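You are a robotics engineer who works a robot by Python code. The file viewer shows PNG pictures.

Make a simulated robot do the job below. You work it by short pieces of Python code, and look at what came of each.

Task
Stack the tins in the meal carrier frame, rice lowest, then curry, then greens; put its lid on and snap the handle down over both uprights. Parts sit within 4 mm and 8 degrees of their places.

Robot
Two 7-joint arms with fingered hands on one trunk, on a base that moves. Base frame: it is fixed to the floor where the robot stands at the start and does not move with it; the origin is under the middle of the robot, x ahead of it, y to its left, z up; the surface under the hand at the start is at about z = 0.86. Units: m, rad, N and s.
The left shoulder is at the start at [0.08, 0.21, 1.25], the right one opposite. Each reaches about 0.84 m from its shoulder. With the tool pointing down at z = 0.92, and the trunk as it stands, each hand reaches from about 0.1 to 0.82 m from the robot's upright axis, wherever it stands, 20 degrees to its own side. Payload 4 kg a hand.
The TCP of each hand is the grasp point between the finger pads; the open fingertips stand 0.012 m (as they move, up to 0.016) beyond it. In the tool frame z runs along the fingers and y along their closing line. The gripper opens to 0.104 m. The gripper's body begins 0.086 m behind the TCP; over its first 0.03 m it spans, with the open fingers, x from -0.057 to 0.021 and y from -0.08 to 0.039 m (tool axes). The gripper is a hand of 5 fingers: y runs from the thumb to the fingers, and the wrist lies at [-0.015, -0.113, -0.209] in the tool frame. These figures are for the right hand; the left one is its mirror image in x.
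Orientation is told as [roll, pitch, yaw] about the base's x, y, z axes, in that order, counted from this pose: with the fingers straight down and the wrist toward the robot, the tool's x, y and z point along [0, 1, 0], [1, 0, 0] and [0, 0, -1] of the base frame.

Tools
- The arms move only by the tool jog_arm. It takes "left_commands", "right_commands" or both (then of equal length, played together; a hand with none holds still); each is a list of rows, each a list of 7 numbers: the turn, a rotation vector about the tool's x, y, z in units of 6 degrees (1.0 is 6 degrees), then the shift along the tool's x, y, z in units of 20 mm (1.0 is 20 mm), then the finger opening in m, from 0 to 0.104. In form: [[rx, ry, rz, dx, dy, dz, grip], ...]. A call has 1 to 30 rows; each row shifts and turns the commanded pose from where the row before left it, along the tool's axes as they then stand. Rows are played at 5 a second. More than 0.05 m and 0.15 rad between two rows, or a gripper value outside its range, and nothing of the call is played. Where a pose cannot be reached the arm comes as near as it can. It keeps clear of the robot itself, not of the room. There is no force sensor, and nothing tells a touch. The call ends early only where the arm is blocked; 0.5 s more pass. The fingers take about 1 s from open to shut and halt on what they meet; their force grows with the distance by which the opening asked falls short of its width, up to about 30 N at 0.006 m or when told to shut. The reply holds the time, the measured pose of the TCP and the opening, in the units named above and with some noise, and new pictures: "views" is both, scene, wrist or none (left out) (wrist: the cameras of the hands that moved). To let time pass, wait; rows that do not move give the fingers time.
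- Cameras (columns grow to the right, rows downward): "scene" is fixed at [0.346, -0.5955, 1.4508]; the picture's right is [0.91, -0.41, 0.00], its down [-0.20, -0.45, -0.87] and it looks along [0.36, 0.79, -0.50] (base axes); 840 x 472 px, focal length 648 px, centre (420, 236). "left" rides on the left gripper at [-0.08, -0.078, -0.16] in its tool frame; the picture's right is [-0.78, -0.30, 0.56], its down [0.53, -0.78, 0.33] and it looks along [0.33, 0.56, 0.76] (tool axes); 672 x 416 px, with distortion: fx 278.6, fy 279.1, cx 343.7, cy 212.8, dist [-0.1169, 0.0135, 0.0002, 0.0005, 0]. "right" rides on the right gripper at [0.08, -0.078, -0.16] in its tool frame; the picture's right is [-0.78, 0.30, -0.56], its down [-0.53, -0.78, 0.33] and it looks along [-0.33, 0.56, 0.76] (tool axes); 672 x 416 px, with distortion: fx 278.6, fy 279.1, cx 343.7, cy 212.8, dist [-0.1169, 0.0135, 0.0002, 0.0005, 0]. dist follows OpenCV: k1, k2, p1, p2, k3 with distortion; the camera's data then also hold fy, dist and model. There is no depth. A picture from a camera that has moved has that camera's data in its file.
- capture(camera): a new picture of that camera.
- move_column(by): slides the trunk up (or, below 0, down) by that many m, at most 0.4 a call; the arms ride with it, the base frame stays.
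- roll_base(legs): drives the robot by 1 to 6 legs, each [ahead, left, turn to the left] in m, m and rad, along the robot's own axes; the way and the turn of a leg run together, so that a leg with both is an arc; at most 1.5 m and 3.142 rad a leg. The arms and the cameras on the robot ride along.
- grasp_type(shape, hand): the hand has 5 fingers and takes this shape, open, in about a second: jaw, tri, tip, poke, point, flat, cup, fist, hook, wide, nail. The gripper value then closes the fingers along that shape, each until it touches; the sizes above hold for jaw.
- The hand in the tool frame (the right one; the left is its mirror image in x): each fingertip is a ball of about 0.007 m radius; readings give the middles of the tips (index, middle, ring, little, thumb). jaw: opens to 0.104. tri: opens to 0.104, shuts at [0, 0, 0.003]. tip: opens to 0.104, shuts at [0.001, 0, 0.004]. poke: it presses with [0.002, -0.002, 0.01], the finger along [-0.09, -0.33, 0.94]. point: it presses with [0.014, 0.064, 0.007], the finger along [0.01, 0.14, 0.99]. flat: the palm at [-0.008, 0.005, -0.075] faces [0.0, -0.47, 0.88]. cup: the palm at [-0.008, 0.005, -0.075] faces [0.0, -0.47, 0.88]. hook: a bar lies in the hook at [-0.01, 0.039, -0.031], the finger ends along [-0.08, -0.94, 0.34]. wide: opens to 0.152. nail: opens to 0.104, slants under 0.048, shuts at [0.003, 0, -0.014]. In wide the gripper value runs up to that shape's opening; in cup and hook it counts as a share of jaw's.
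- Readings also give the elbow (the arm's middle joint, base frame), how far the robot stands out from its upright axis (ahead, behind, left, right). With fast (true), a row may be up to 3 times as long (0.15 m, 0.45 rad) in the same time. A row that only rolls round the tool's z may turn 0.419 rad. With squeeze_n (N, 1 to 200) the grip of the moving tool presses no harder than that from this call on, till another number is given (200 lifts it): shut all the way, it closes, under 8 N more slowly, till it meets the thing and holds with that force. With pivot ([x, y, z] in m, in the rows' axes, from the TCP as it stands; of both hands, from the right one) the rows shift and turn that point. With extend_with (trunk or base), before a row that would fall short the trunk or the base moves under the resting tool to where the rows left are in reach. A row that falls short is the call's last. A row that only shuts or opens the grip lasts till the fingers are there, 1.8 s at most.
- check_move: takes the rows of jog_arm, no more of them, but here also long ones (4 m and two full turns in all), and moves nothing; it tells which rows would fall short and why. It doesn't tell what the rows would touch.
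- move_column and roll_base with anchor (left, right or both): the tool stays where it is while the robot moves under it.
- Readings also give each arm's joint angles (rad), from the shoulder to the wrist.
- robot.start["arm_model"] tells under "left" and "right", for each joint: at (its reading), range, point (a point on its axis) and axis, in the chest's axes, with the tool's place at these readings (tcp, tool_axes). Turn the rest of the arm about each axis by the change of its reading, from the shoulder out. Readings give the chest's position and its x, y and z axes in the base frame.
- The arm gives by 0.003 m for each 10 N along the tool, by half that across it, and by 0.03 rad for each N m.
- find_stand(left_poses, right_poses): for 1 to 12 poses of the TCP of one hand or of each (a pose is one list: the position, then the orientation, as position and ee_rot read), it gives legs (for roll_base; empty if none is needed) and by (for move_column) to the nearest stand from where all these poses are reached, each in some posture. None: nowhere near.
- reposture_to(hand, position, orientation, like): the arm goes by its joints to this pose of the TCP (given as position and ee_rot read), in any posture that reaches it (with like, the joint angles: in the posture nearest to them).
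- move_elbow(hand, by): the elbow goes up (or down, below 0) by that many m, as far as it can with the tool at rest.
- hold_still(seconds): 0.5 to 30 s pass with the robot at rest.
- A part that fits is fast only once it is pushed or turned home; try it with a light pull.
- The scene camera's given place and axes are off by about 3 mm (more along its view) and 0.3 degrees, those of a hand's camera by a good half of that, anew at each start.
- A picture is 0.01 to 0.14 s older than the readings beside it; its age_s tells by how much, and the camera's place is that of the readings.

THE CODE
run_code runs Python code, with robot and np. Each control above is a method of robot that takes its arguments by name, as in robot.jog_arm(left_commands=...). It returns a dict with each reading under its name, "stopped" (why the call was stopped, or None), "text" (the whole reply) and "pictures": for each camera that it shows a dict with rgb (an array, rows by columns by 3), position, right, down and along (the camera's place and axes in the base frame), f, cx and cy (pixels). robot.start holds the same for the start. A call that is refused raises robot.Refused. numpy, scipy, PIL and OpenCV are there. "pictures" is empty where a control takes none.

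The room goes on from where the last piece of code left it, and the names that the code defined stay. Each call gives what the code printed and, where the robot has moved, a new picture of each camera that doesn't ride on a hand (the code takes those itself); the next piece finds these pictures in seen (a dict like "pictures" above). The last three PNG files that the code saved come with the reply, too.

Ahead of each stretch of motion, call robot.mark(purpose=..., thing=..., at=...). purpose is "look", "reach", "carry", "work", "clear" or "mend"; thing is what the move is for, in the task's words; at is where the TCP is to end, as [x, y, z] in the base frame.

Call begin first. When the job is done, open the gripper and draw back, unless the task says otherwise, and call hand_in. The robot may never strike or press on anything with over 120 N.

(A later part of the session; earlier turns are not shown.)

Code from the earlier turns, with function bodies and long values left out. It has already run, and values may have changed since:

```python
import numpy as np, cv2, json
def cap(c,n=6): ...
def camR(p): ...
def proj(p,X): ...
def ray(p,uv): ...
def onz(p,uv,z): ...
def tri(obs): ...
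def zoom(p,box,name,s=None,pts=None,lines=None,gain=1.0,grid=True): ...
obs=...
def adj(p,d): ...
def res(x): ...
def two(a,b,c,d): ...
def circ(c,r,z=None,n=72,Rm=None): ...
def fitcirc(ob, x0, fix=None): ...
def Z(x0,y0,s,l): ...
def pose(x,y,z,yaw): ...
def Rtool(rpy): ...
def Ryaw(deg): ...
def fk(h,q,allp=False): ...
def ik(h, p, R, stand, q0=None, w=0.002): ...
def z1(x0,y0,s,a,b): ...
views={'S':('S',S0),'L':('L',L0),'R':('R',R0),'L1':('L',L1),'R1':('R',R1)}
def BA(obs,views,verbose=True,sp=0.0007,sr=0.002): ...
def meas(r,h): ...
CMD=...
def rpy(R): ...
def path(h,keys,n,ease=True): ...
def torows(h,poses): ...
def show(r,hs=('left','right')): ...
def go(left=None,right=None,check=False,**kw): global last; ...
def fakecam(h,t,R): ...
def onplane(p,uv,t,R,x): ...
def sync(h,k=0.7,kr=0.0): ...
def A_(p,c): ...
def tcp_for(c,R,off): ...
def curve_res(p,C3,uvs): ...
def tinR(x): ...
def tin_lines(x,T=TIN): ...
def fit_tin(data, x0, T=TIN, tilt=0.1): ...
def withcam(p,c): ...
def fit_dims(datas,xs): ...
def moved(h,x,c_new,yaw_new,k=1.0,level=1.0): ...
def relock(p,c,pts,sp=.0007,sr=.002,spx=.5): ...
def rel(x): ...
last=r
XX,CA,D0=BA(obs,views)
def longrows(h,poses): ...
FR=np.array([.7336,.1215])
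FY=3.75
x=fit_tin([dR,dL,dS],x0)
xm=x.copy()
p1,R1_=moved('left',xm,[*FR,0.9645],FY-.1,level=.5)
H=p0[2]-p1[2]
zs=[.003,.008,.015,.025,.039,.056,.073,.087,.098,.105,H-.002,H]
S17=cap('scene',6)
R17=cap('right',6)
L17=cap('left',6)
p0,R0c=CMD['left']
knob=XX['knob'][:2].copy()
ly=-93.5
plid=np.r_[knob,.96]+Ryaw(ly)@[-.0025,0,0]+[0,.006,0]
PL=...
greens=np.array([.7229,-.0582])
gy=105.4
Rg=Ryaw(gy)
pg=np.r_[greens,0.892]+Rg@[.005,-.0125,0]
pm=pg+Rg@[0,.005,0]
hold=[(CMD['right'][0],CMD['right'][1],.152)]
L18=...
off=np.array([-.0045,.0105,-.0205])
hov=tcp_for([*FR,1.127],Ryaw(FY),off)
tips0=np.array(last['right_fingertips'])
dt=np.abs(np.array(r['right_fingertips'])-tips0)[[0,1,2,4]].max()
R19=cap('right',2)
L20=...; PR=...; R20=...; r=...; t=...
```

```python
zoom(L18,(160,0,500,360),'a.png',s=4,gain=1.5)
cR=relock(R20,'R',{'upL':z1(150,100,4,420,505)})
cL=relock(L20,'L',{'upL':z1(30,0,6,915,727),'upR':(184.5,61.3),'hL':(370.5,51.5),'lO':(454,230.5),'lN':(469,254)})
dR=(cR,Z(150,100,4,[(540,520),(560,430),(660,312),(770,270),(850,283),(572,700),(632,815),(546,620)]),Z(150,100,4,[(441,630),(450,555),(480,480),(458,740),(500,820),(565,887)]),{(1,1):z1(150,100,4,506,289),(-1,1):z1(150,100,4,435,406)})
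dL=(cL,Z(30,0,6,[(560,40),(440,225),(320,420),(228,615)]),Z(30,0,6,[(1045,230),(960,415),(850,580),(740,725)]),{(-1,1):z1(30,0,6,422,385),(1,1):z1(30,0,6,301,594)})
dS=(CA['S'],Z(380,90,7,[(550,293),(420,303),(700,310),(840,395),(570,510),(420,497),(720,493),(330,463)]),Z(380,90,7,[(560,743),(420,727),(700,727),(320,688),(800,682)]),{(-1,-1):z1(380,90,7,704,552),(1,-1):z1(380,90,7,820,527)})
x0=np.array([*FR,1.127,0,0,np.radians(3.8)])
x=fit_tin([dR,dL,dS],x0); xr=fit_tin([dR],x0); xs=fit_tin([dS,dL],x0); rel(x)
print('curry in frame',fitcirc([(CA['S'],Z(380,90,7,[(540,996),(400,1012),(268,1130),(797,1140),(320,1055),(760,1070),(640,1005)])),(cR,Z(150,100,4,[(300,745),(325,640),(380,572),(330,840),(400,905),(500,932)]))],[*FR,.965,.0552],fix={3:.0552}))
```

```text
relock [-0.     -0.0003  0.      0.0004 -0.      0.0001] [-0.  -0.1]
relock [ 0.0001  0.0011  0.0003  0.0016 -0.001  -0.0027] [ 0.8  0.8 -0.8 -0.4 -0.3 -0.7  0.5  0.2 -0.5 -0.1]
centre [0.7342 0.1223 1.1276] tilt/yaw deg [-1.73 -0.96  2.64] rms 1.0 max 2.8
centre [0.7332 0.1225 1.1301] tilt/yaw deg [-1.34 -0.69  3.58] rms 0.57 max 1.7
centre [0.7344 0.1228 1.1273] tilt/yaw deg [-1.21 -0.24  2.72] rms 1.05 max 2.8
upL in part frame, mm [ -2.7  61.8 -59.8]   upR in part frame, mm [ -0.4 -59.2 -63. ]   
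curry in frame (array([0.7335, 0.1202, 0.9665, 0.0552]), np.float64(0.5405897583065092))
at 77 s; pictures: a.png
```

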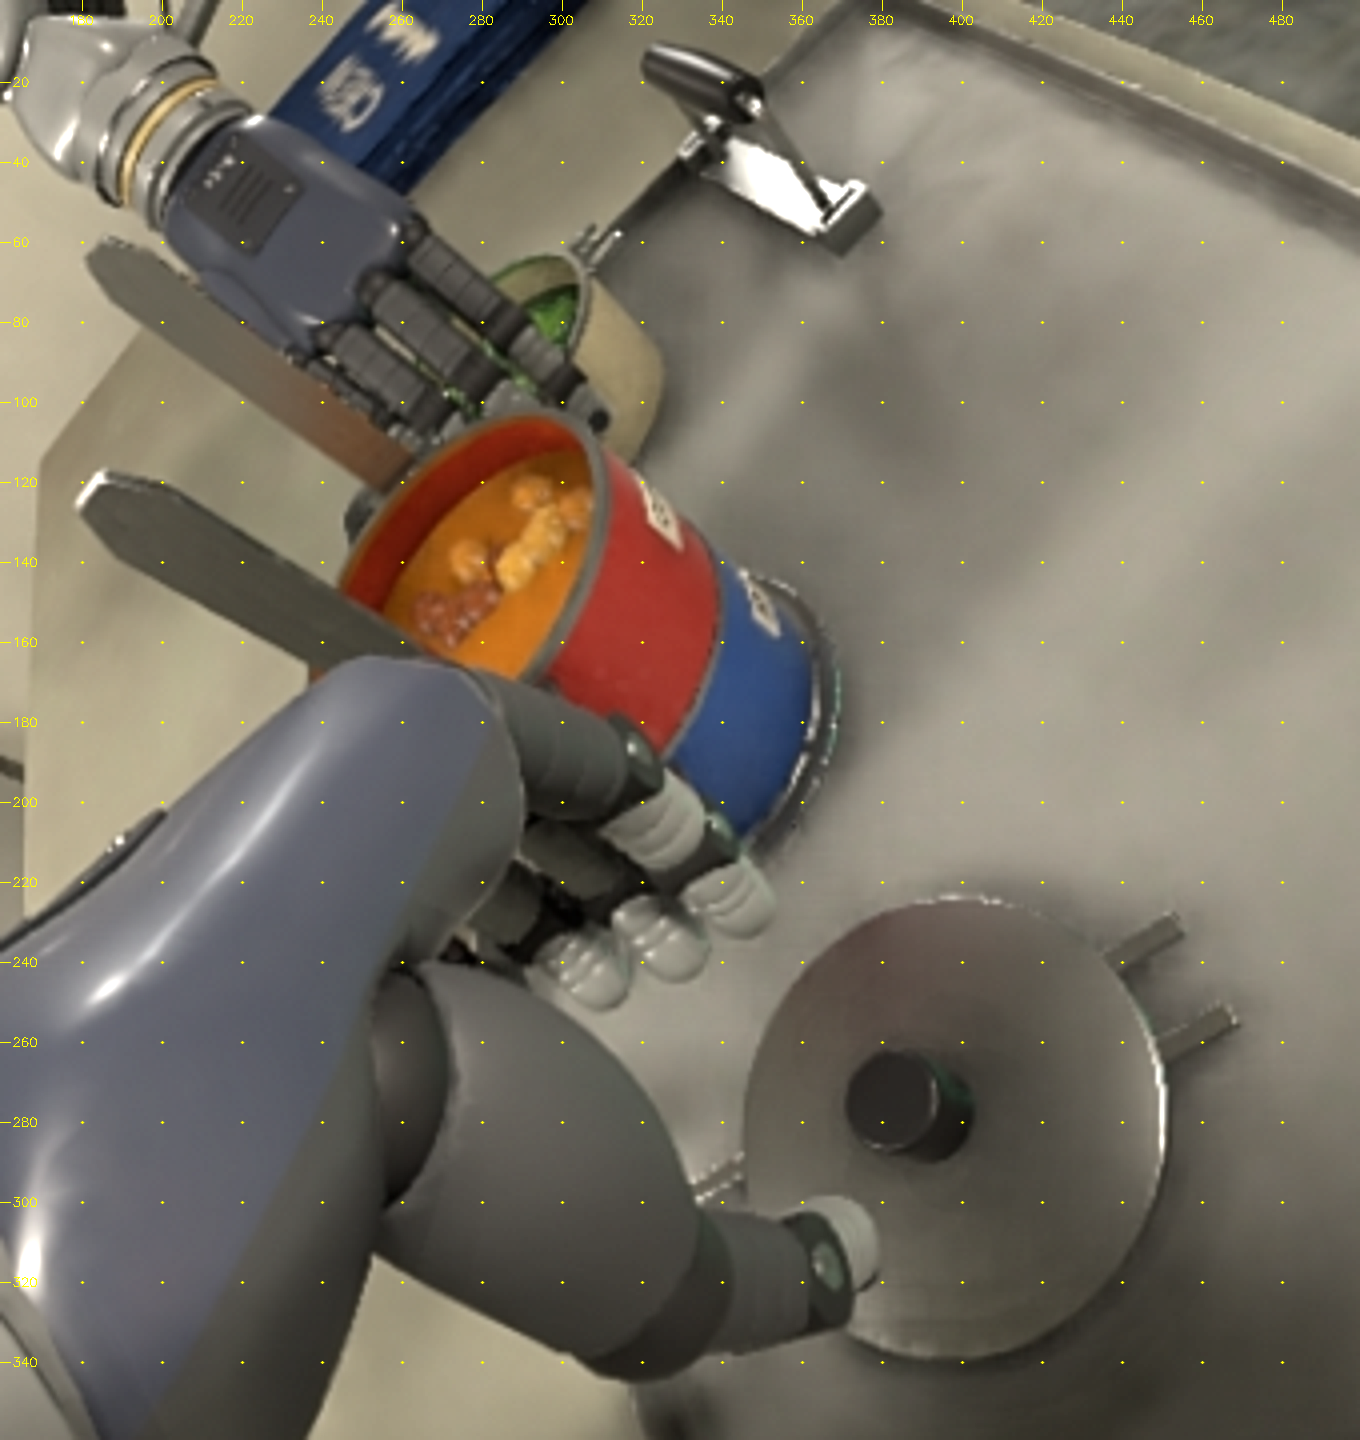

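```python
xm=x.copy(); xm[0]=.7340; xm[5]=np.radians(2.9)
p1,R1_=moved('right',xm,[*FR,1.075],FY,level=.7); print(p1,np.degrees(rpy(R1_)),CMD['right'][0])
p0=CMD['right'][0]
PR=path('right',[(.35,[p1[0],p1[1],p0[2]-.007],R1_,0),(1,p1,R1_,0)],8)
robot.mark(purpose='carry',thing='greens tin',at=[p1[0],p1[1],0.992])
r=go(right=PR)
S21=cap('scene',6); R21=cap('right',6); L21=cap('left',6)
zoom(R21,(230,140,400,290),'a.png',s=7,gain=1.6)
zoom(L21,(100,10,280,180),'b.png',s=6,gain=1.4)
zoom(S21,(400,140,520,250),'c.png',s=9,gain=1.4)
```

```text
[0.7221 0.1248 1.0541] [1.2508 0.6011 4.2066] [0.7228 0.1253 1.1065]
t 78.7 stopped None
right [0.723  0.1248 1.0547] rpy [1.32 0.34 4.41] err mm [ 0.9 -0.   0.6] deg [ 0.09 -0.25  0.2 ] gap 0.1232 elbow [0.3322, 0.0338, 1.1617]
   q [-1.208, 1.051, 0.944, 1.223, -0.937, -1.251, 0.206] tips [[0.0052, 0.0711, -0.0064], [-0.0112, 0.0691, -0.002], [-0.0284, 0.0662, -0.0039], [-0.043, 0.0638, -0.0239], [-0.0001, -0.0495, 0.003]]
at 79 s; pictures: scene, a.png, b.png, c.png
```

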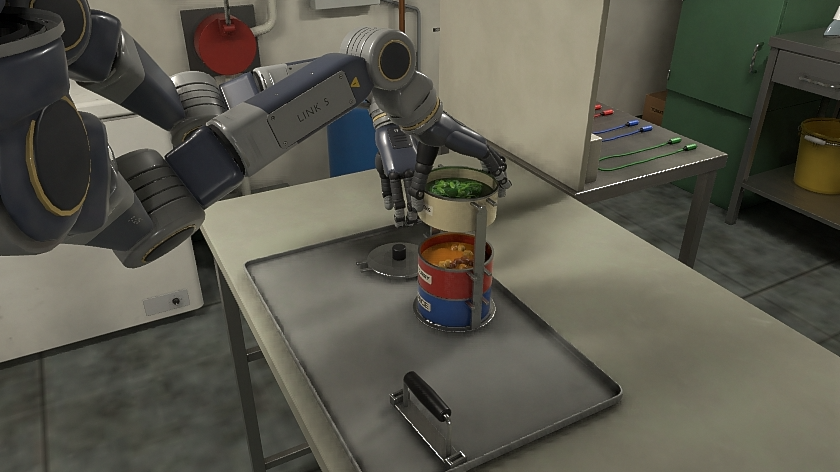

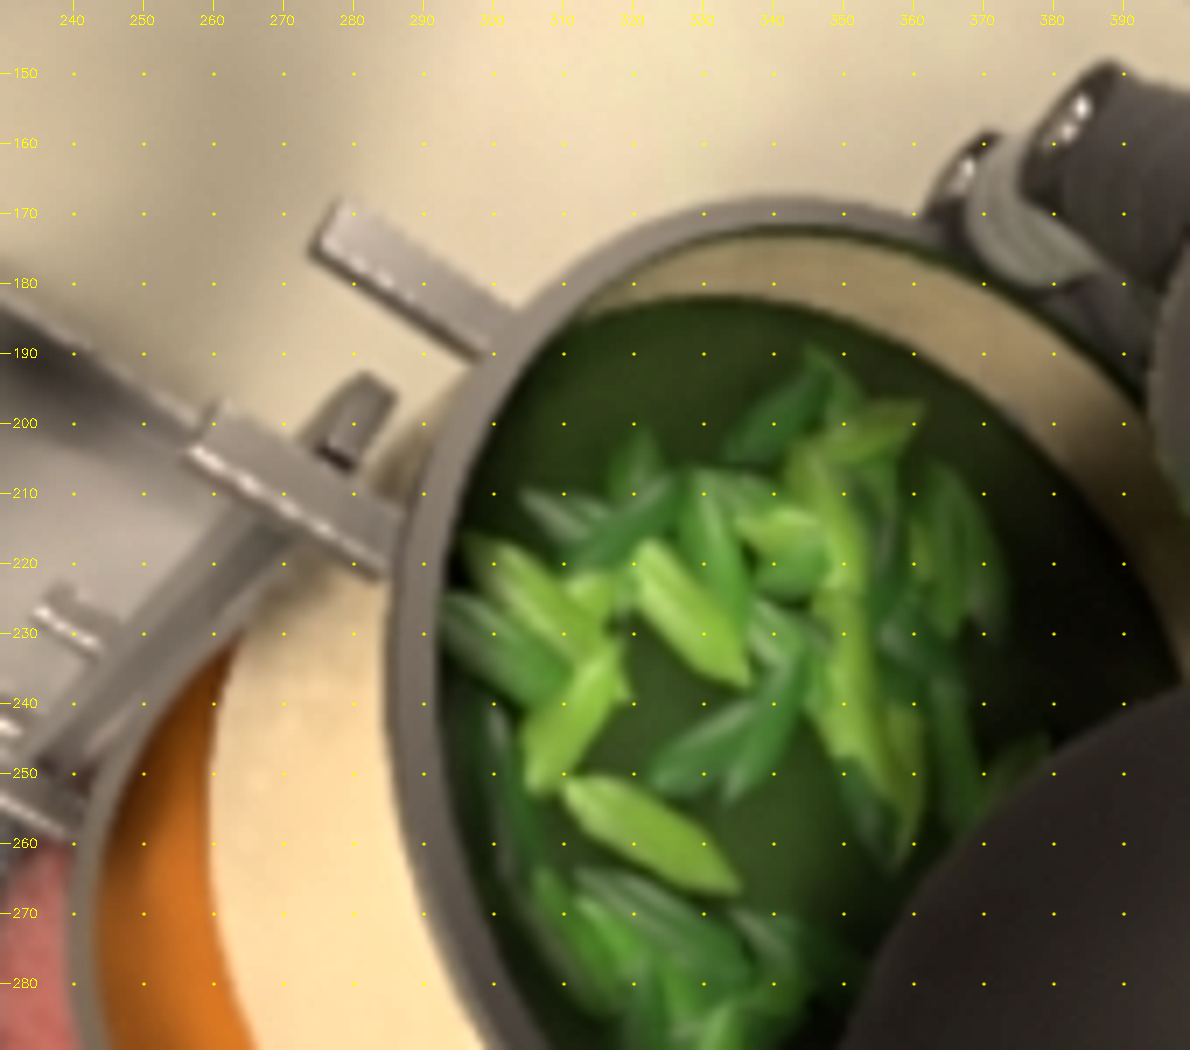

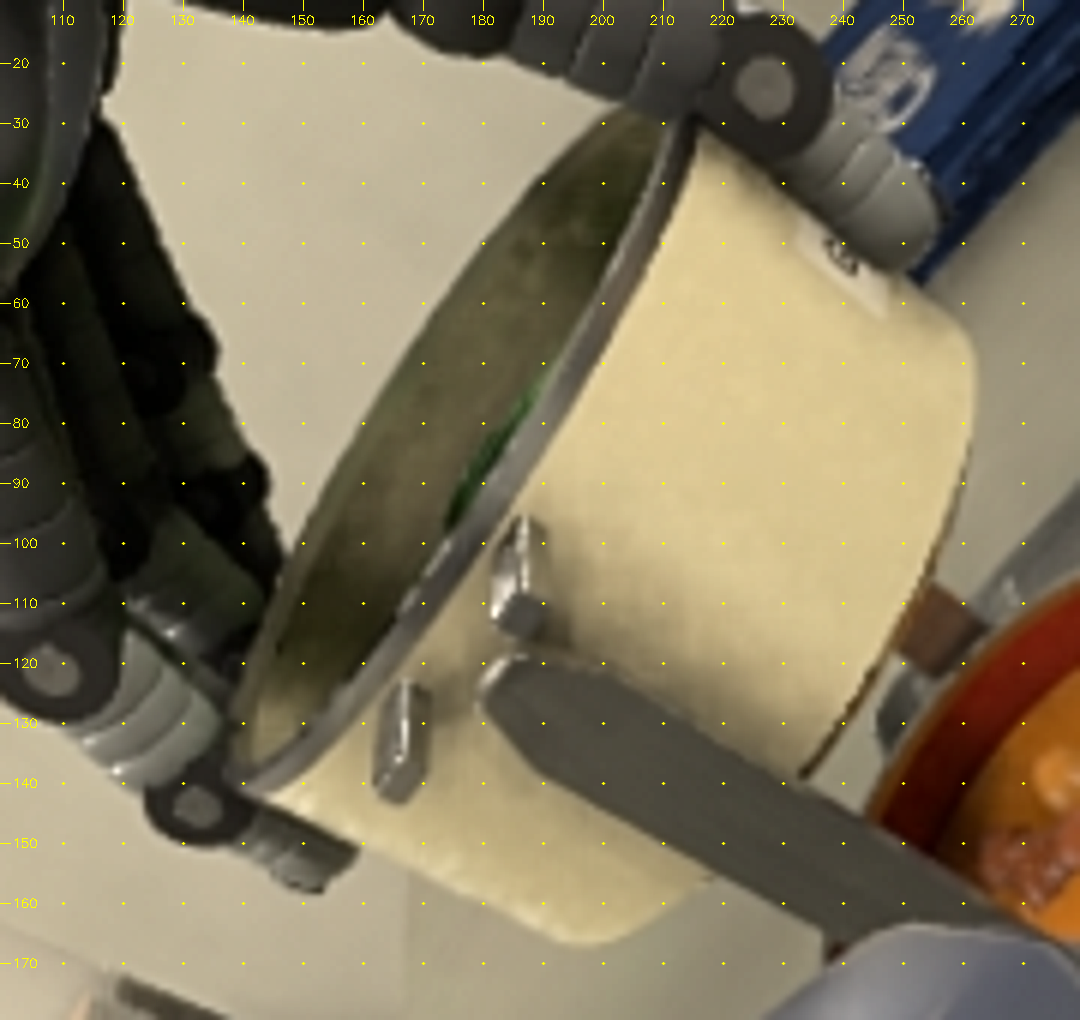

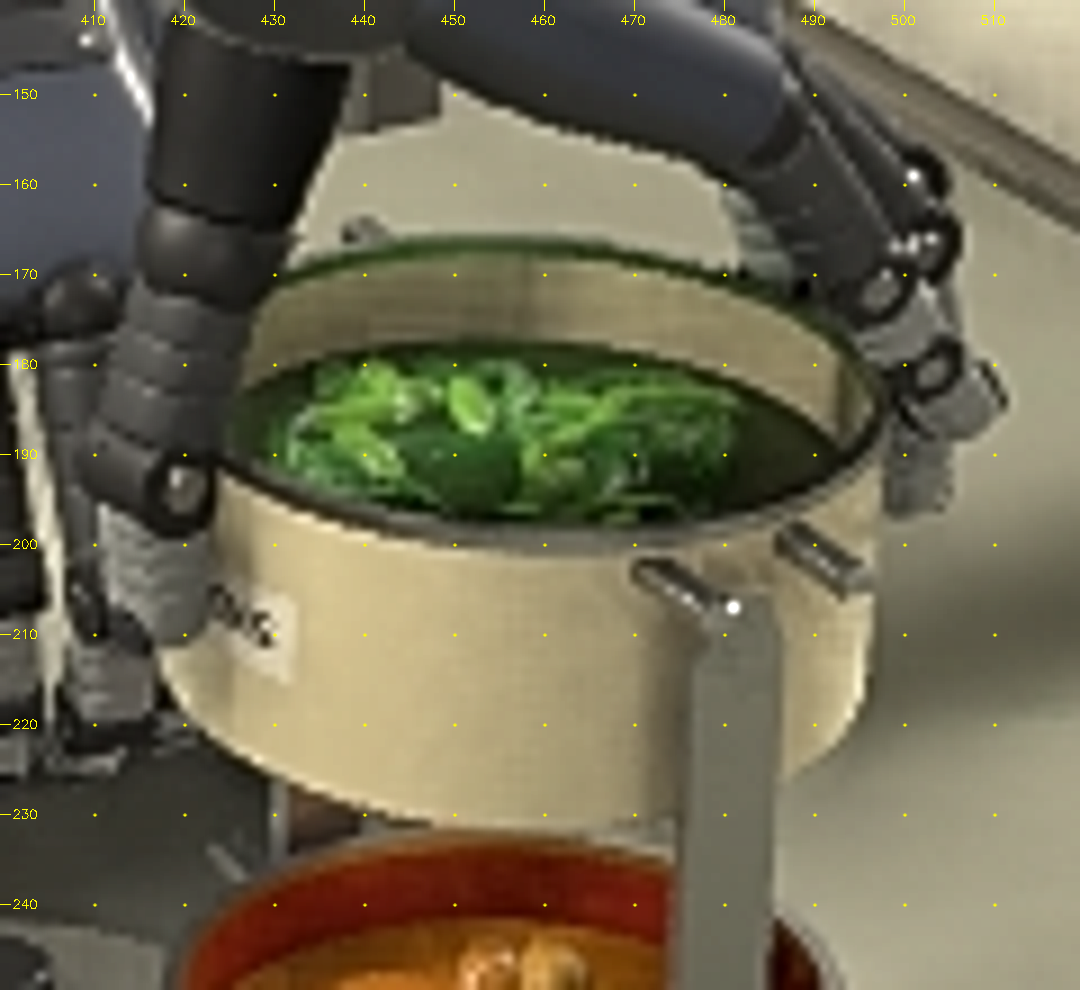

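```python
dS=(CA['S'],Z(400,140,9,[(520,234),(380,247),(700,259),(885,400),(550,554),(380,535),(760,523),(280,500)]),Z(400,140,9,[(530,828),(380,815),(250,768),(820,752)]),{(1,-1):z1(400,140,9,858,580)})
dL=(cL,Z(100,10,6,[(660,230),(560,425),(440,590),(320,735),(520,200),(400,365),(300,530)]),Z(100,10,6,[(972,420),(935,560),(800,785),(640,930)]),{(-1,1):z1(100,10,6,523,618),(1,1):z1(100,10,6,398,783)})
cR=relock(R21,'R',{'upL':z1(230,140,7,358,414)})
dR=(cR,Z(230,140,7,[(383,670),(410,490),(520,315),(640,230),(790,192),(900,208),(420,900),(470,1020)]),Z(230,140,7,[(208,830),(220,700),(230,970)]),{(1,1):z1(230,140,7,325,228),(-1,1):z1(230,140,7,205,432)})
x=fit_tin([dR,dL,dS],np.array([*FR,1.075,0,0,np.radians(3.8)])); rel(x)
if np.linalg.norm(x[:2]-FR)<.002 and abs(np.degrees(x[5])-FY)<1.6:
    p1,R1_=moved('right',x,[.7335,.1210,1.0125],FY,level=.4); print(p1,np.degrees(rpy(R1_)))
    p0=CMD['right'][0]; H=p0[2]-p1[2]
    zs=[.003,.008,.015,.025,.037,.048,.055,H-.002,H]
    robot.mark(purpose='carry',thing='greens tin',at=p1.tolist())
    r=go(right=[(np.array([p1[0],p1[1],p0[2]-z]),R1_,0.) for z in zs])
    S22=cap('scene',6); R22=cap('right',6); L22=cap('left',6)
    zoom(R22,(200,110,440,370),'a.png',s=4,gain=1.6)
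    zoom(L22,(160,40,390,230),'b.png',s=6,gain=1.4)
    zoom(S22,(390,160,530,345),'c.png',s=6,gain=1.4)
```

```text
relock [ 0.0001  0.0004  0.0001 -0.0005  0.0002 -0.0001] [0.  0.1]
centre [0.7342 0.1218 1.0746] tilt/yaw deg [-0.1  -0.35  4.28] rms 0.65 max 1.6
upL in part frame, mm [-0.  60.5 -8.5]   upR in part frame, mm [ -1.1 -60.6  -8.2]   
[0.7214 0.1242 0.992 ] [1.2993 0.7397 3.6764]
t 80.9 stopped None
right [0.7214 0.125  0.993 ] rpy [1.2  0.06 3.72] err mm [-0.   0.8  1. ] deg [-0.05 -0.69  0.05] gap 0.1237 elbow [0.3256, 0.0163, 1.1354]
   q [-1.218, 0.942, 0.984, 1.164, -0.908, -1.122, 0.288] tips [[0.0052, 0.0711, -0.0064], [-0.0108, 0.0707, -0.0024], [-0.0284, 0.0662, -0.0039], [-0.043, 0.0638, -0.0239], [-0.0001, -0.0495, 0.003]]
at 81 s; pictures: scene, a.png, b.png, c.png
```

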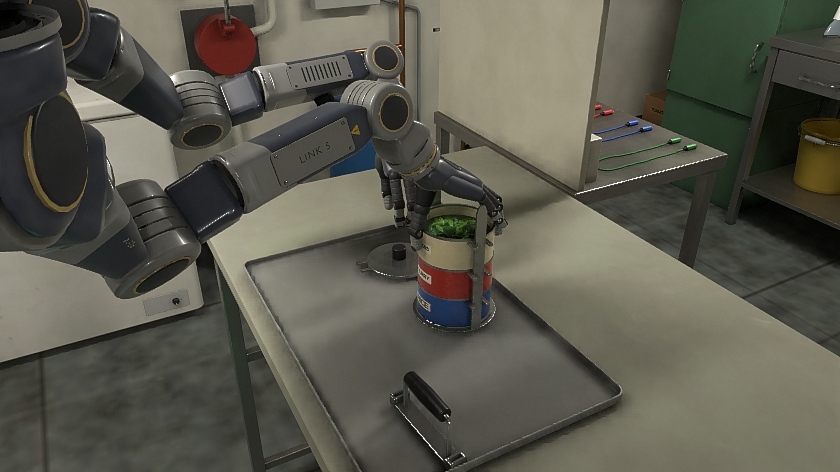

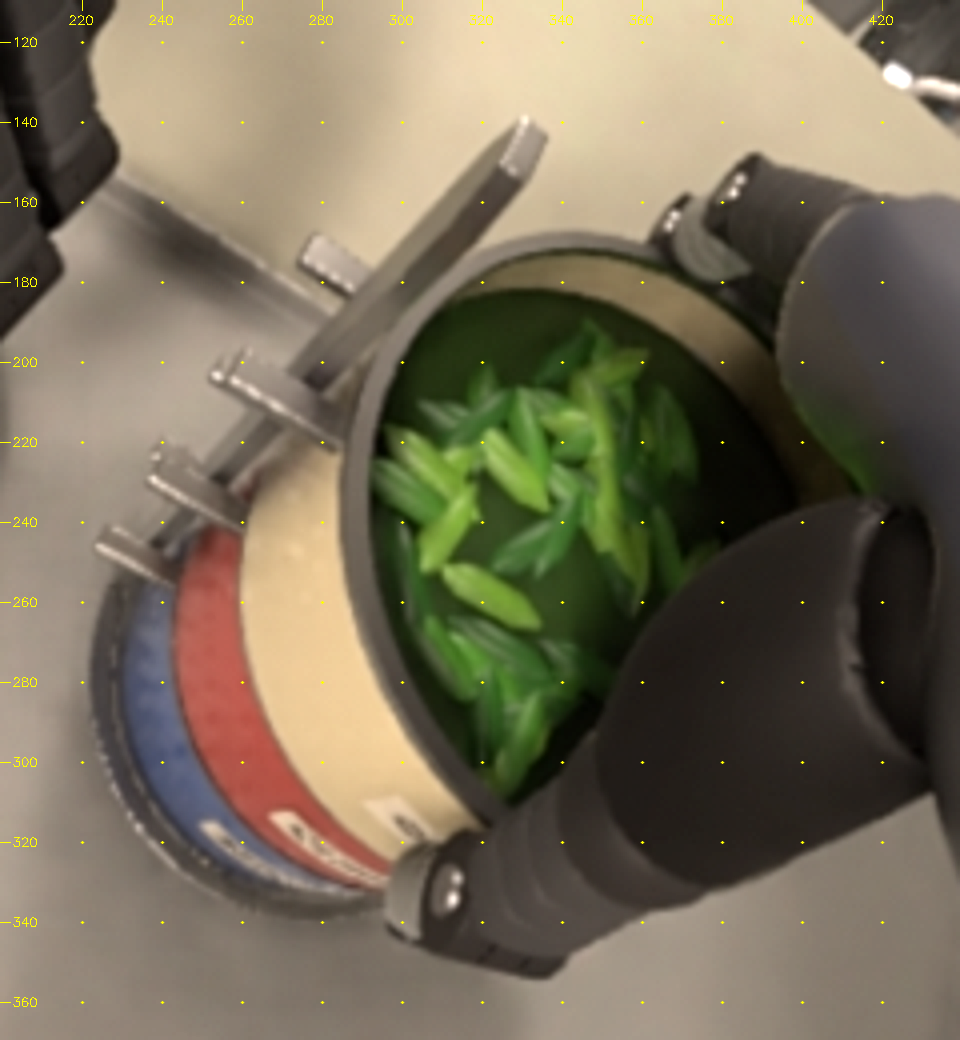

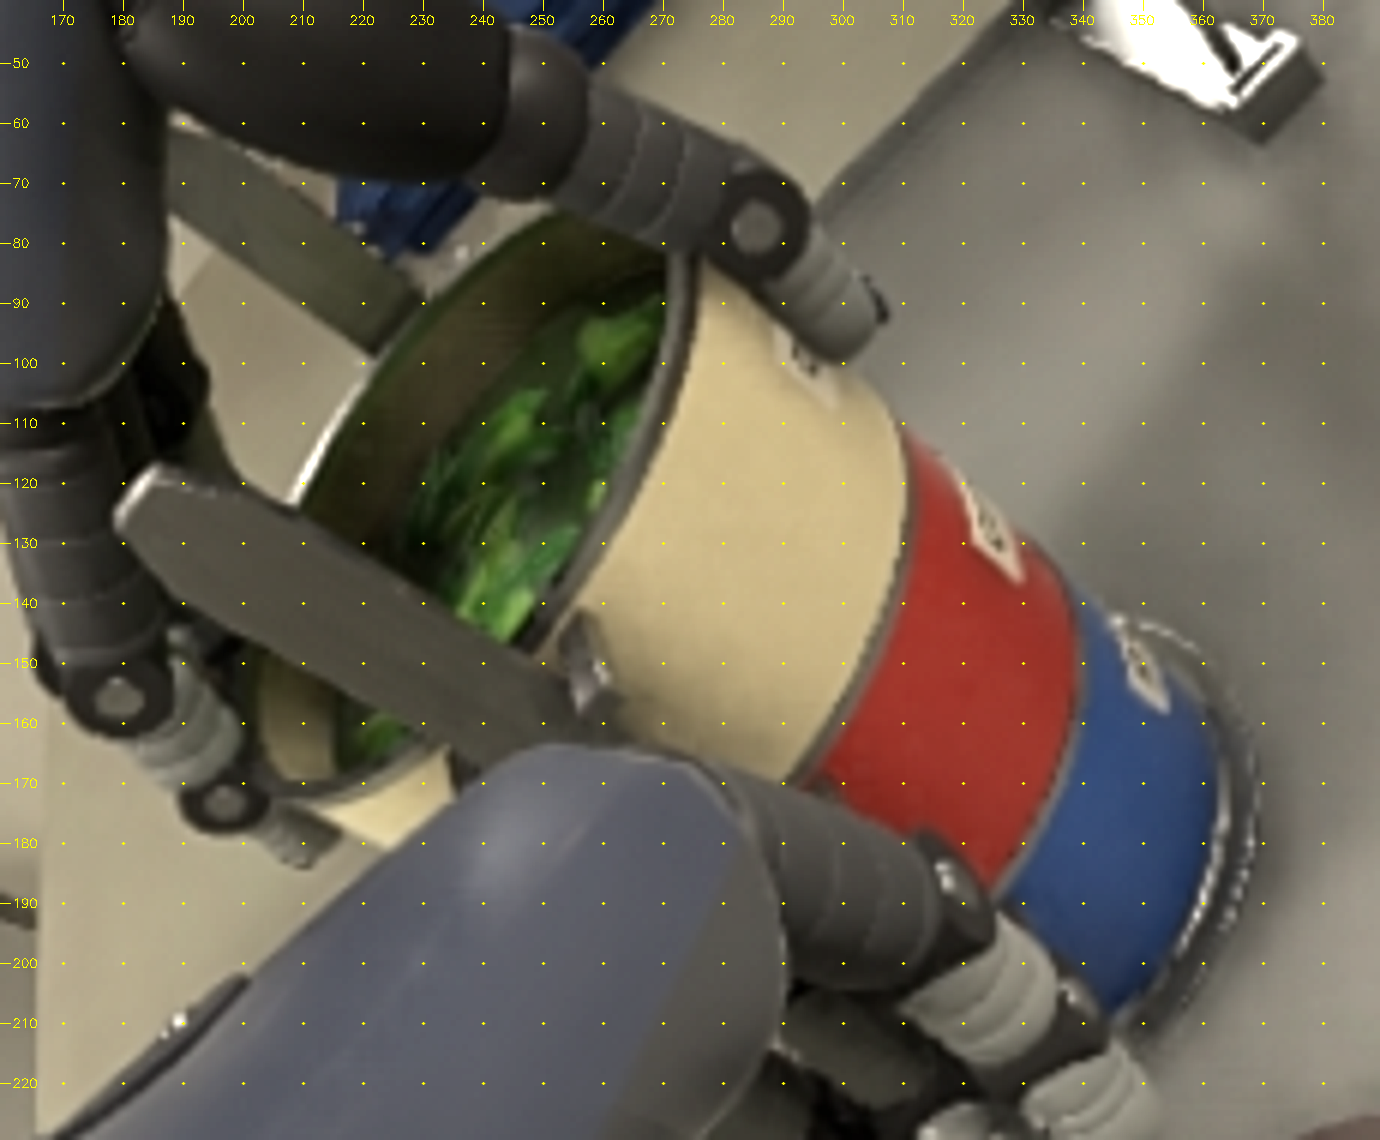

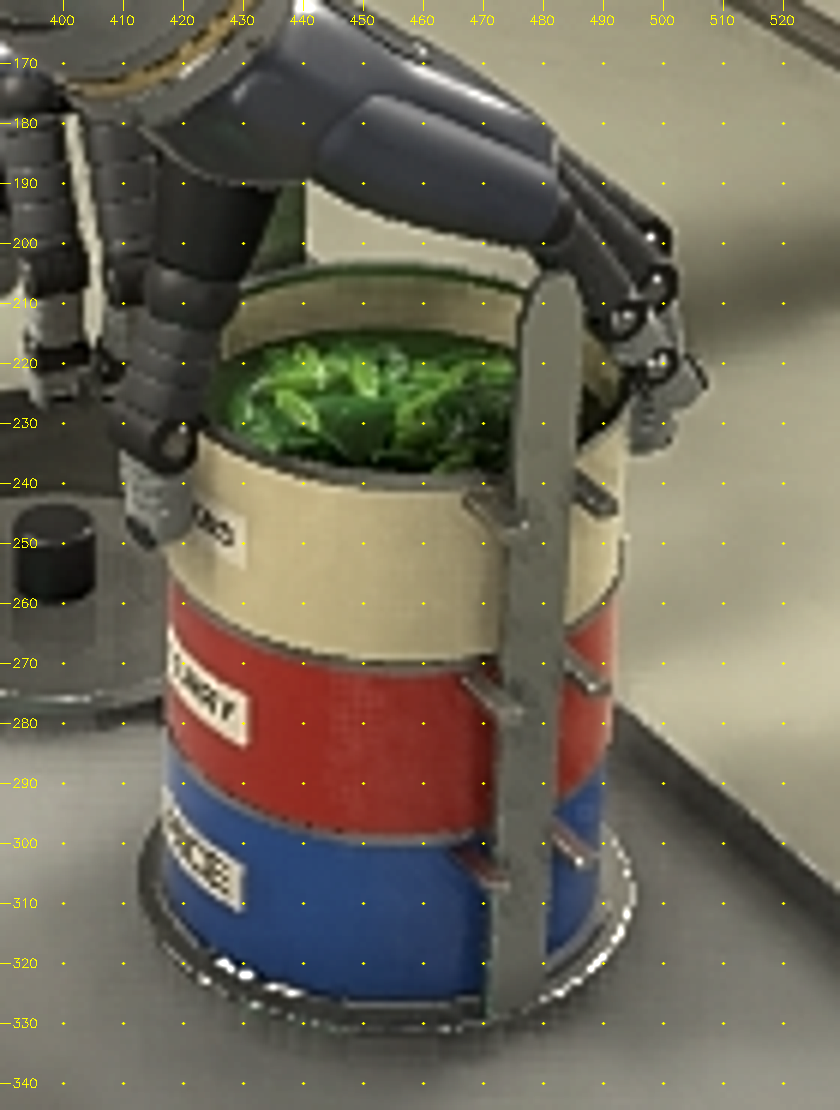

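```python
views['L18']=('L',L18)
for n,uv in {'upL':z1(160,0,4,94,489),'upR':z1(160,0,4,97,249),'knob':z1(160,0,4,890,1101),'lO':z1(160,0,4,1178,924),'lN':z1(160,0,4,1235,1014),'hL':z1(160,0,4,843,203)}.items(): obs[n]['L18']=uv
obs['gripR']={'S':z1(380,320,8,527,760),'R12':z1(70,110,6,318,556),'R':z1(195,145,8,676,1003),'R1':z1(10,225,6,1215,943)}
obs['gripL']={'L':z1(495,15,8,980,695),'R':z1(195,145,8,303,868),'R1':z1(10,225,6,905,875),'L18':z1(160,0,4,746,103)}
XX,CA,D0=BA(obs,views,verbose=False)
for n in ['upL','upR','knob','lN','lO','lP','lQ','hL','hR','gripL','gripR']: print(n,XX[n],{v:np.round(proj(CA[v],XX[n])[0]-uv,1).tolist() for v,uv in obs[n].items()})
two('lN','lO','lP','lQ');two('upR','upR','upL','upL');two('hR','hR','hL','hL');two('gripR','gripR','gripL','gripL')
print('lid',fitcirc([(CA['S'],Z(345,190,7,[(154,490),(385,368),(390,612),(540,565),(240,395),(530,398)])),
 (CA['L18'],Z(160,0,4,[(744,1120),(960,895),(1168,1110),(960,1360),(810,960),(1110,960),(1110,1290)])),
 (CA['R'],Z(40,10,6,[(102,500),(310,345),(552,510),(340,668)]))],[.711,.277,.87,.055]))
kb=fitcirc([(CA['S'],Z(345,190,7,[(380,492),(345,483),(415,483)])),(CA['L18'],Z(160,0,4,[(975,1112),(925,1162),(962,1145),(963,1080)])),(CA['R'],Z(40,10,6,[(330,523),(295,510),(365,508)]))],[.709,.277,.875,.0114],fix={3:.0114}); print('knob foot',kb)
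print('greens',fitcirc([(CA['S'],Z(390,160,6,[(370,261),(260,280),(480,272),(400,490),(280,475),(215,445),(625,400)])),(cL,Z(160,40,6,[(690,330),(640,490),(580,590),(470,260),(370,370),(310,470),(340,800)]))],[*FR,1.013,.0552],fix={3:.0552}))
```

```text
upL [0.729  0.1822 1.0662] {'L': [0.0, -0.0], 'R': [0.0, -0.2], 'L1': [0.1, -0.1], 'R1': [-0.2, 0.4], 'S': [0.1, 0.5], 'L3': [0.4, 0.5], 'R9': [0.1, -0.3], 'R12': [-0.2, -0.1], 'L12': [-0.1, -0.2], 'L18': [-0.3, 0.1]}
upR [0.7371 0.0614 1.0667] {'S': [0.0, 0.3], 'L': [0.0, 0.3], 'R': [-0.2, 0.5], 'L1': [-0.0, 0.0], 'R1': [-0.5, -0.1], 'L3': [-0.1, -0.6], 'R12': [0.3, 0.3], 'L18': [-0.1, -0.1]}
knob [0.7083 0.2767 0.8944] {'S': [0.1, 0.3], 'L': [-1.0, -0.6], 'R': [0.2, -0.1], 'L1': [0.1, -0.1], 'L3': [0.1, 0.2], 'R12': [-0.0, -0.1], 'L18': [0.3, -0.2]}
lN [0.6374 0.2934 0.8704] {'S': [0.5, 0.2], 'L': [0.1, 0.2], 'R': [-0.4, -0.1], 'L1': [0.7, -0.3], 'L3': [-0.1, -0.3], 'R12': [-0.2, -0.6], 'L12': [-0.2, 0.2], 'L18': [-0.2, 0.2]}
lO [0.6362 0.269  0.8704] {'S': [0.1, -0.3], 'L': [0.5, 0.3], 'R': [-0.2, -0.4], 'L3': [-0.1, -0.3], 'R12': [0.2, 0.1], 'L12': [0.3, 0.1], 'L18': [0.1, 0.0]}
lP [0.7839 0.2853 0.8662] {'L': [0.4, 0.4], 'R': [0.1, -0.9], 'L1': [0.1, -0.3], 'L3': [-0.0, 0.3], 'R9': [0.1, 0.3]}
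lQ [0.7811 0.2598 0.8699] {'S': [0.4, -0.3], 'L': [0.3, 0.2], 'R': [0.5, 0.0], 'L1': [0.2, 0.6], 'L3': [-0.4, -0.4], 'R9': [-0.5, 0.1]}
hL [ 0.5797 -0.0286  0.8778] {'S': [1.2, -0.6], 'L': [0.4, -0.2], 'R': [-0.1, 0.4], 'R1': [-0.3, 1.0], 'R3': [-0.1, -0.1], 'L12': [-0.1, 0.3], 'L18': [-0.4, 0.6]}
hR [ 0.598  -0.1487  0.878 ] {'S': [-0.2, 0.4], 'L': [-1.4, -0.9], 'R1': [-0.2, 0.8], 'R12': [-0.1, -0.0]}
gripL [ 0.5837 -0.0517  0.9216] {'L': [0.1, 0.4], 'R': [0.3, -0.3], 'R1': [0.2, -0.6], 'L18': [0.3, -0.5]}
gripR [ 0.595  -0.1263  0.923 ] {'S': [-0.1, 0.2], 'R12': [0.1, -0.2], 'R': [0.0, 0.1], 'R1': [0.5, -0.3]}
centre [0.7097 0.2769 0.8692] len 0.1459527309409729 ang -3.4144676333859074 gap 0.024368467184520088 0.02593323227127864
centre [0.7331 0.1218 1.0664] len 0.12113617512978486 ang 93.84836615901592 gap 0.0 0.0
centre [ 0.5888 -0.0887  0.8779] len 0.12147877263576772 ang 98.67527800867691 gap 0.0 0.0
centre [ 0.5894 -0.089   0.9223] len 0.07553916246443171 ang 98.58048558631468 gap 0.0 0.0
lid (array([0.7081, 0.2766, 0.8716, 0.0555]), np.float64(0.48052362914336816))
knob foot (array([0.7076, 0.2771, 0.8761, 0.0114]), np.float64(0.1446748006830464))
greens (array([0.7318, 0.1222, 1.0149, 0.0552]), np.float64(0.8127485760611469))
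at 81 s; pictures: none, as the robot has not moved
```

```python
p0,R0c=CMD['right']
robot.mark(purpose='clear',thing='greens tin',at=(p0+[0,0,-.0005]).tolist())
r=go(right=[(p0+[0,0,-.0005],R0c,0.),(p0+[0,0,-.0005],R0c,.142)])
p0,R0c=CMD['right']
FR=np.array([.7333,.1216]); FY=3.8
hand=np.array([.5892,-.0888]); hy=8.6
ph=np.r_[hand,.985]
PR=path('right',[(.12,p0+[0,.004,.03],3.8,.142),(.3,p0+[0,.005,.098],4,.142),(.42,[.69,.09,1.105],5,.13),(.72,[.605,-.06,1.07],8,.07),(1,ph,hy,.055)],20,ease=False)
knob=np.array([.7082,.2767]); ly=-93.5; Rg=Ryaw(ly)
pg=np.r_[knob,.8885]+Rg@[-.0025,0,0]
hold=[(CMD['left'][0],CMD['left'][1],.05)]
PL=hold*10+path('left',[(.45,pg+[0,0,.035],ly,.05),(1,pg,ly,.05)],9)+[(pg,Rg,.05)]
t=robot.check_move(left_commands=torows('left',PL),right_commands=torows('right',PR))['text']; print(t)
if t.startswith('every row'):
    robot.mark(purpose='reach',thing='lid',at=pg.tolist())
    r=go(PL,PR)
    L23=cap('left',4); R23=cap('right',6); S23=cap('scene',6)
    t_,R_=meas(r,'left')
    zoom(A_(L23,'L'),(230,150,460,380),'a.png',s=5,gain=1.6,lines=[circ([*knob,.8944],.0114),circ([*knob,.8715],.0555)],pts=t_+np.array(r['left_fingertips'])@R_.T,grid=False)
    zoom(A_(R23,'R'),(0,0,672,416),'b.png',s=2,gain=1.4,grid=False,pts=[XX[n] for n in ('upL','upR','hL','hR','gripL','gripR','knob')])
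    zoom(S23,(340,160,530,345),'c.png',s=6,gain=1.4)
```

```text
t 82.4 stopped None
right [0.7217 0.125  0.992 ] rpy [1.15 0.74 3.61] err mm [0.3 0.8 0.5] deg [-0.15 -0.   -0.06] gap 0.1428 elbow [0.3256, 0.0166, 1.1352]
   q [-1.213, 0.944, 0.986, 1.157, -0.904, -1.127, 0.288] tips [[0.0053, 0.0785, -0.0098], [-0.0106, 0.0778, -0.0093], [-0.0263, 0.077, -0.0129], [-0.0438, 0.0726, -0.0316], [0.0008, -0.0778, -0.01]]
every row is in reach
left fingertips at the last pose, as now bent (base frame): [[0.697, 0.245, 0.884], [0.714, 0.244, 0.883], [0.73, 0.242, 0.887], [0.745, 0.239, 0.899], [0.707, 0.31, 0.884]]
right fingertips at the last pose, as now bent (base frame): [[0.666, -0.071, 0.995], [0.668, -0.088, 0.994], [0.671, -0.104, 0.997], [0.668, -0.121, 1.017], [0.512, -0.101, 0.995]]
t 86.9 stopped None
left [0.7048 0.2758 0.8879] rpy [ -0.34  -0.06 -93.22] err mm [-0.9 -1.1 -0.6] deg [-0.04  0.35  0.28] gap 0.0496 elbow [0.4249, 0.364, 1.1208]
   q [0.688, 0.895, -0.901, 0.742, 1.3, -1.571, -1.789] tips [[-0.0058, 0.0325, 0.0045], [0.011, 0.032, 0.0043], [0.0266, 0.0336, -0.0002], [0.0421, 0.0341, -0.0118], [0.0001, -0.0332, 0.0031]]
right [ 0.5896 -0.0891  0.987 ] rpy [ 0.   -0.06  8.82] err mm [ 0.4 -0.3  2. ] deg [ 0.01 -0.06  0.22] gap 0.0551 elbow [0.2173, -0.0784, 1.0555]
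   q [-1.738, 0.478, 1.62, 2.089, -0.356, -1.379, -0.265] tips [[0.0062, 0.0337, 0.0044], [-0.0108, 0.0356, 0.0041], [-0.0285, 0.0342, 0.0001], [-0.0429, 0.0368, -0.0128], [0.0004, -0.0359, 0.0025]]
at 87 s; pictures: scene, a.png, b.png, c.png
```

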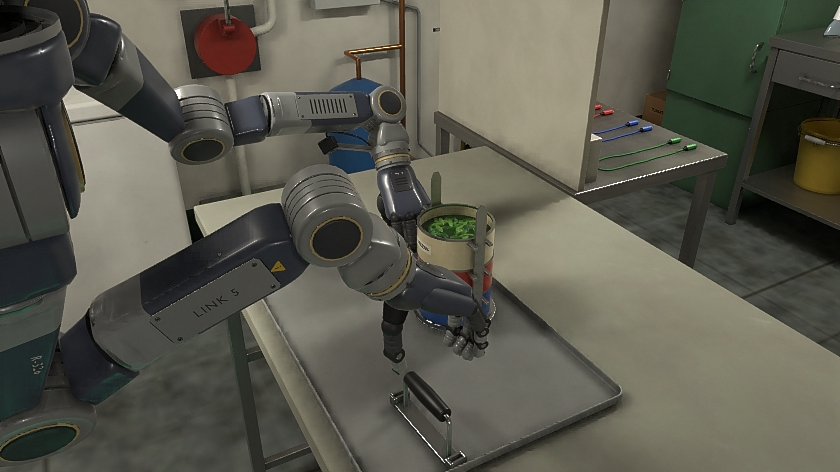

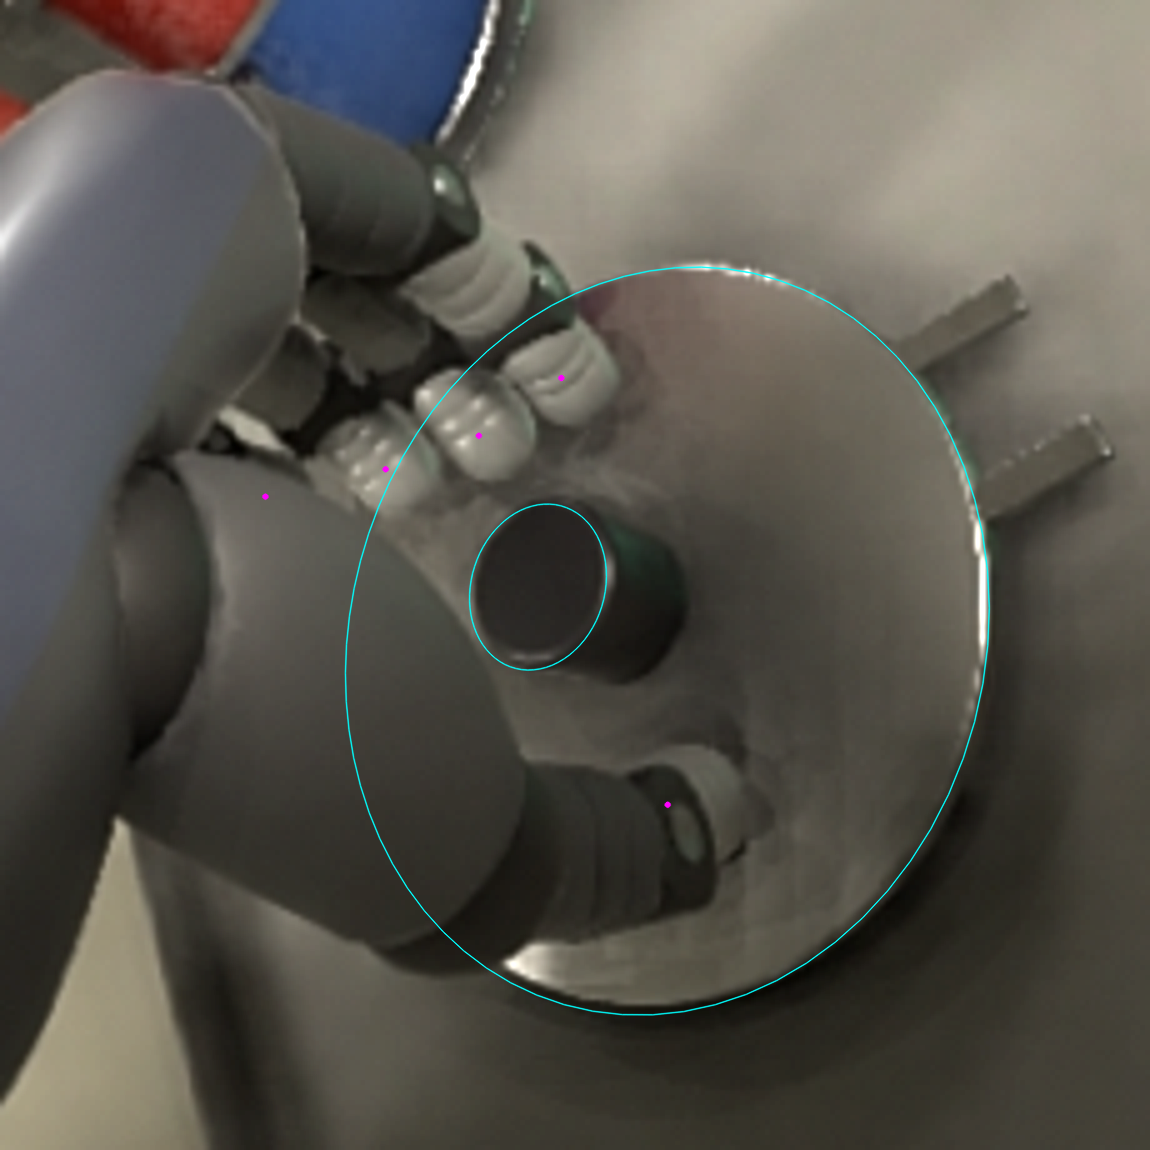

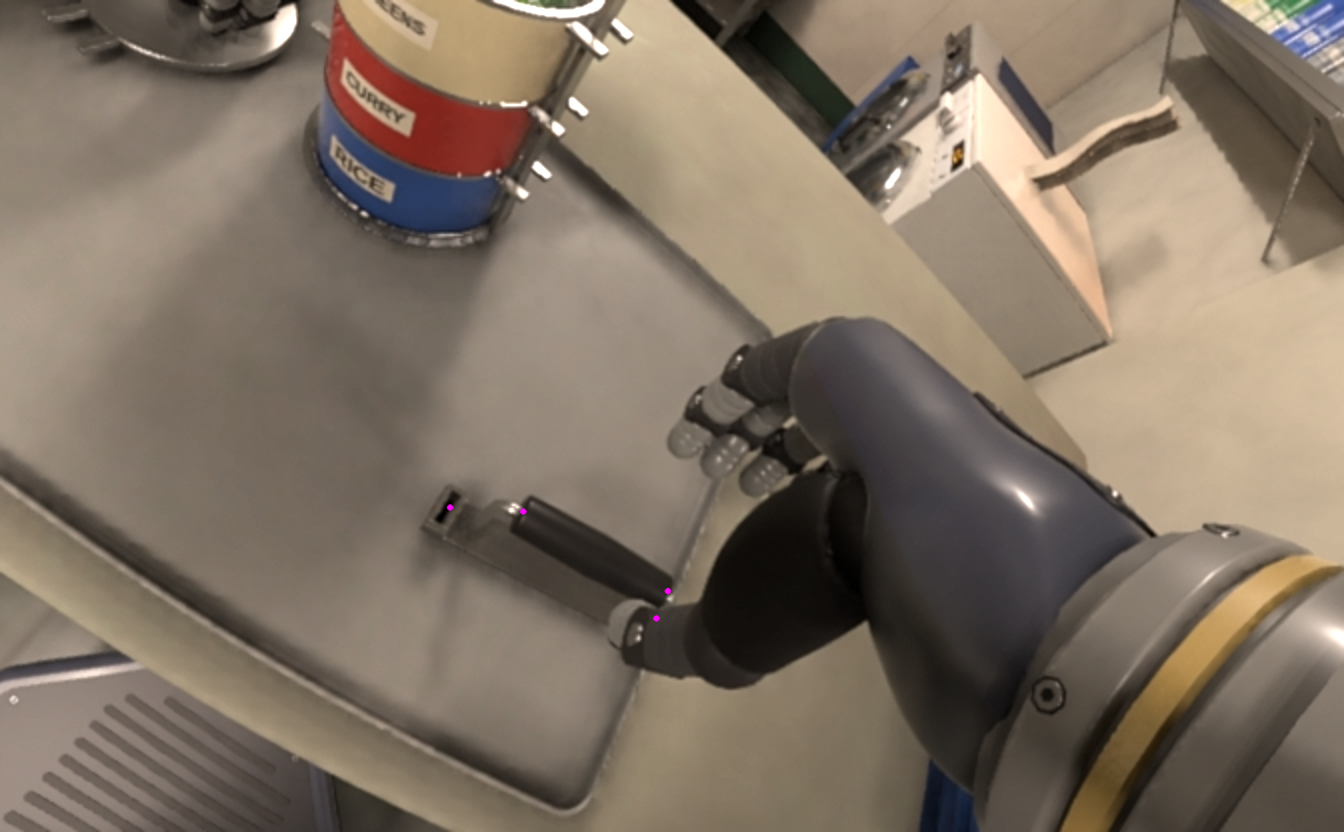

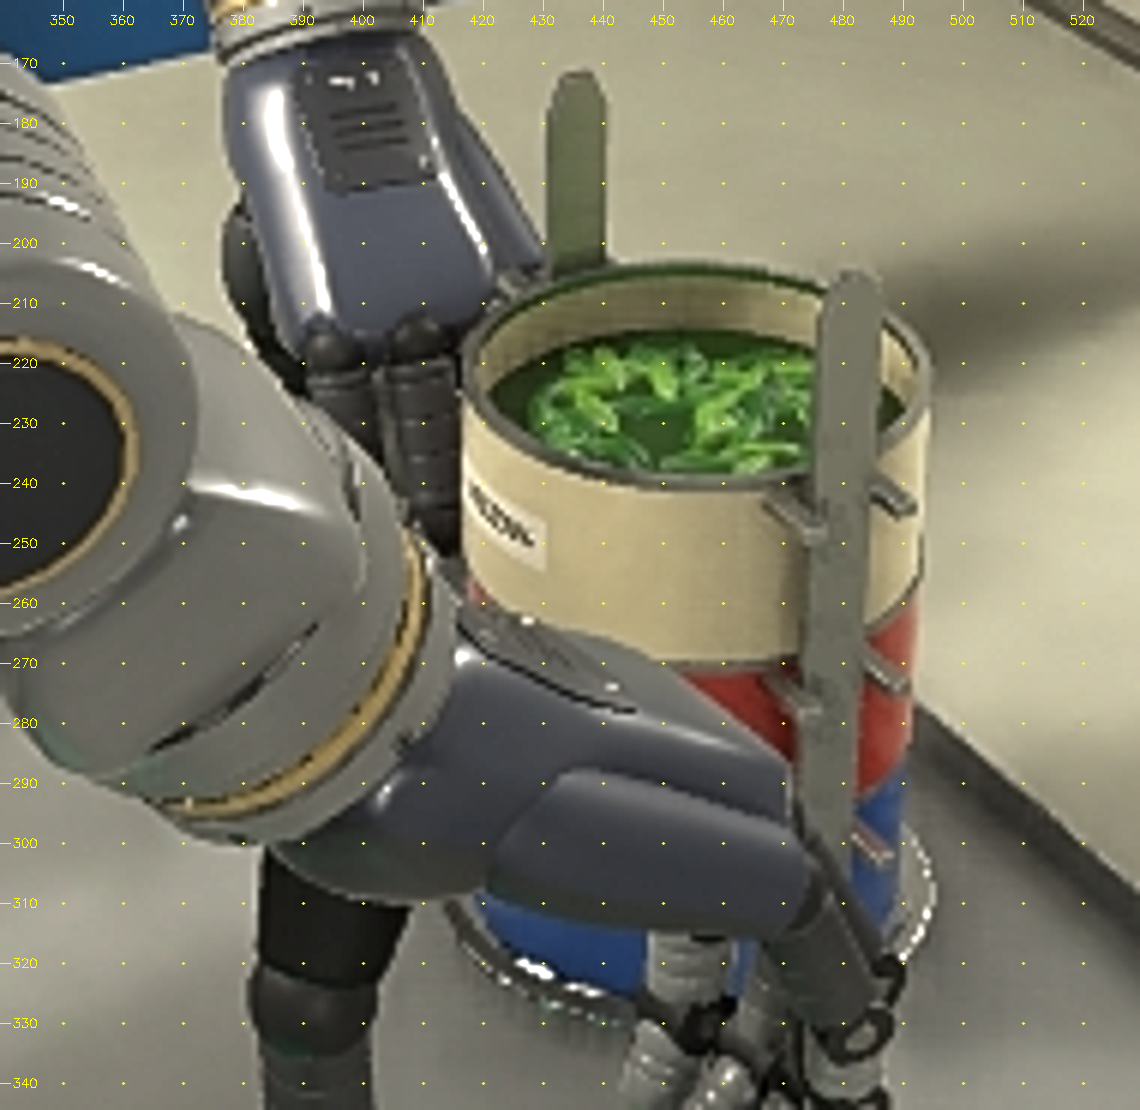

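```python
r=go(left=[(pg,Rg,0.0)],squeeze_n=15)
L24=cap('left',4)
tips0=np.array(last['left_fingertips'])
robot.mark(purpose='carry',thing='lid',at=[*FR,1.035])
r=go(left=path('left',[(1,pg+[0,.002,.03],ly,0)],4))
L25=cap('left',4); R25=cap('right',4)
zoom(A_(L24,'L'),(230,150,480,380),'a.png',s=4,gain=1.6,lines=[circ([*knob,.8944],.0114),circ([*knob,.8715],.0555)],grid=False)
zoom(A_(L25,'L'),(230,150,480,380),'b.png',s=4,gain=1.6,lines=[circ([knob[0],knob[1]+.002,.9244],.0114),circ([knob[0],knob[1]+.002,.9015],.0555)])
```

```text
t 89.0 stopped None
left [0.7031 0.2773 0.8865] rpy [ -0.34  -0.11 -93.22] err mm [-2.6  0.4 -2. ] deg [-0.09  0.35  0.28] gap 0.0164 elbow [0.4246, 0.366, 1.1209]
   q [0.686, 0.897, -0.899, 0.737, 1.3, -1.571, -1.794] tips [[-0.0058, 0.0129, 0.004], [0.0103, 0.0159, 0.004], [0.0274, 0.0076, 0.0002], [0.0426, 0.011, -0.0118], [-0.0004, -0.0158, 0.003]]
t 90.3 stopped None
left [0.7059 0.2785 0.9174] rpy [ -0.29  -0.11 -93.68] err mm [ 0.2 -0.4 -1.1] deg [-0.1   0.29 -0.18] gap 0.0151 elbow [0.4257, 0.3719, 1.13]
   q [0.717, 0.927, -0.915, 0.815, 1.326, -1.623, -1.731] tips [[-0.0058, 0.0129, 0.004], [0.0103, 0.0159, 0.004], [0.0274, 0.0076, 0.0002], [0.0426, 0.011, -0.0118], [-0.0007, -0.0153, 0.0027]]
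at 90 s; pictures: scene, a.png, b.png
```

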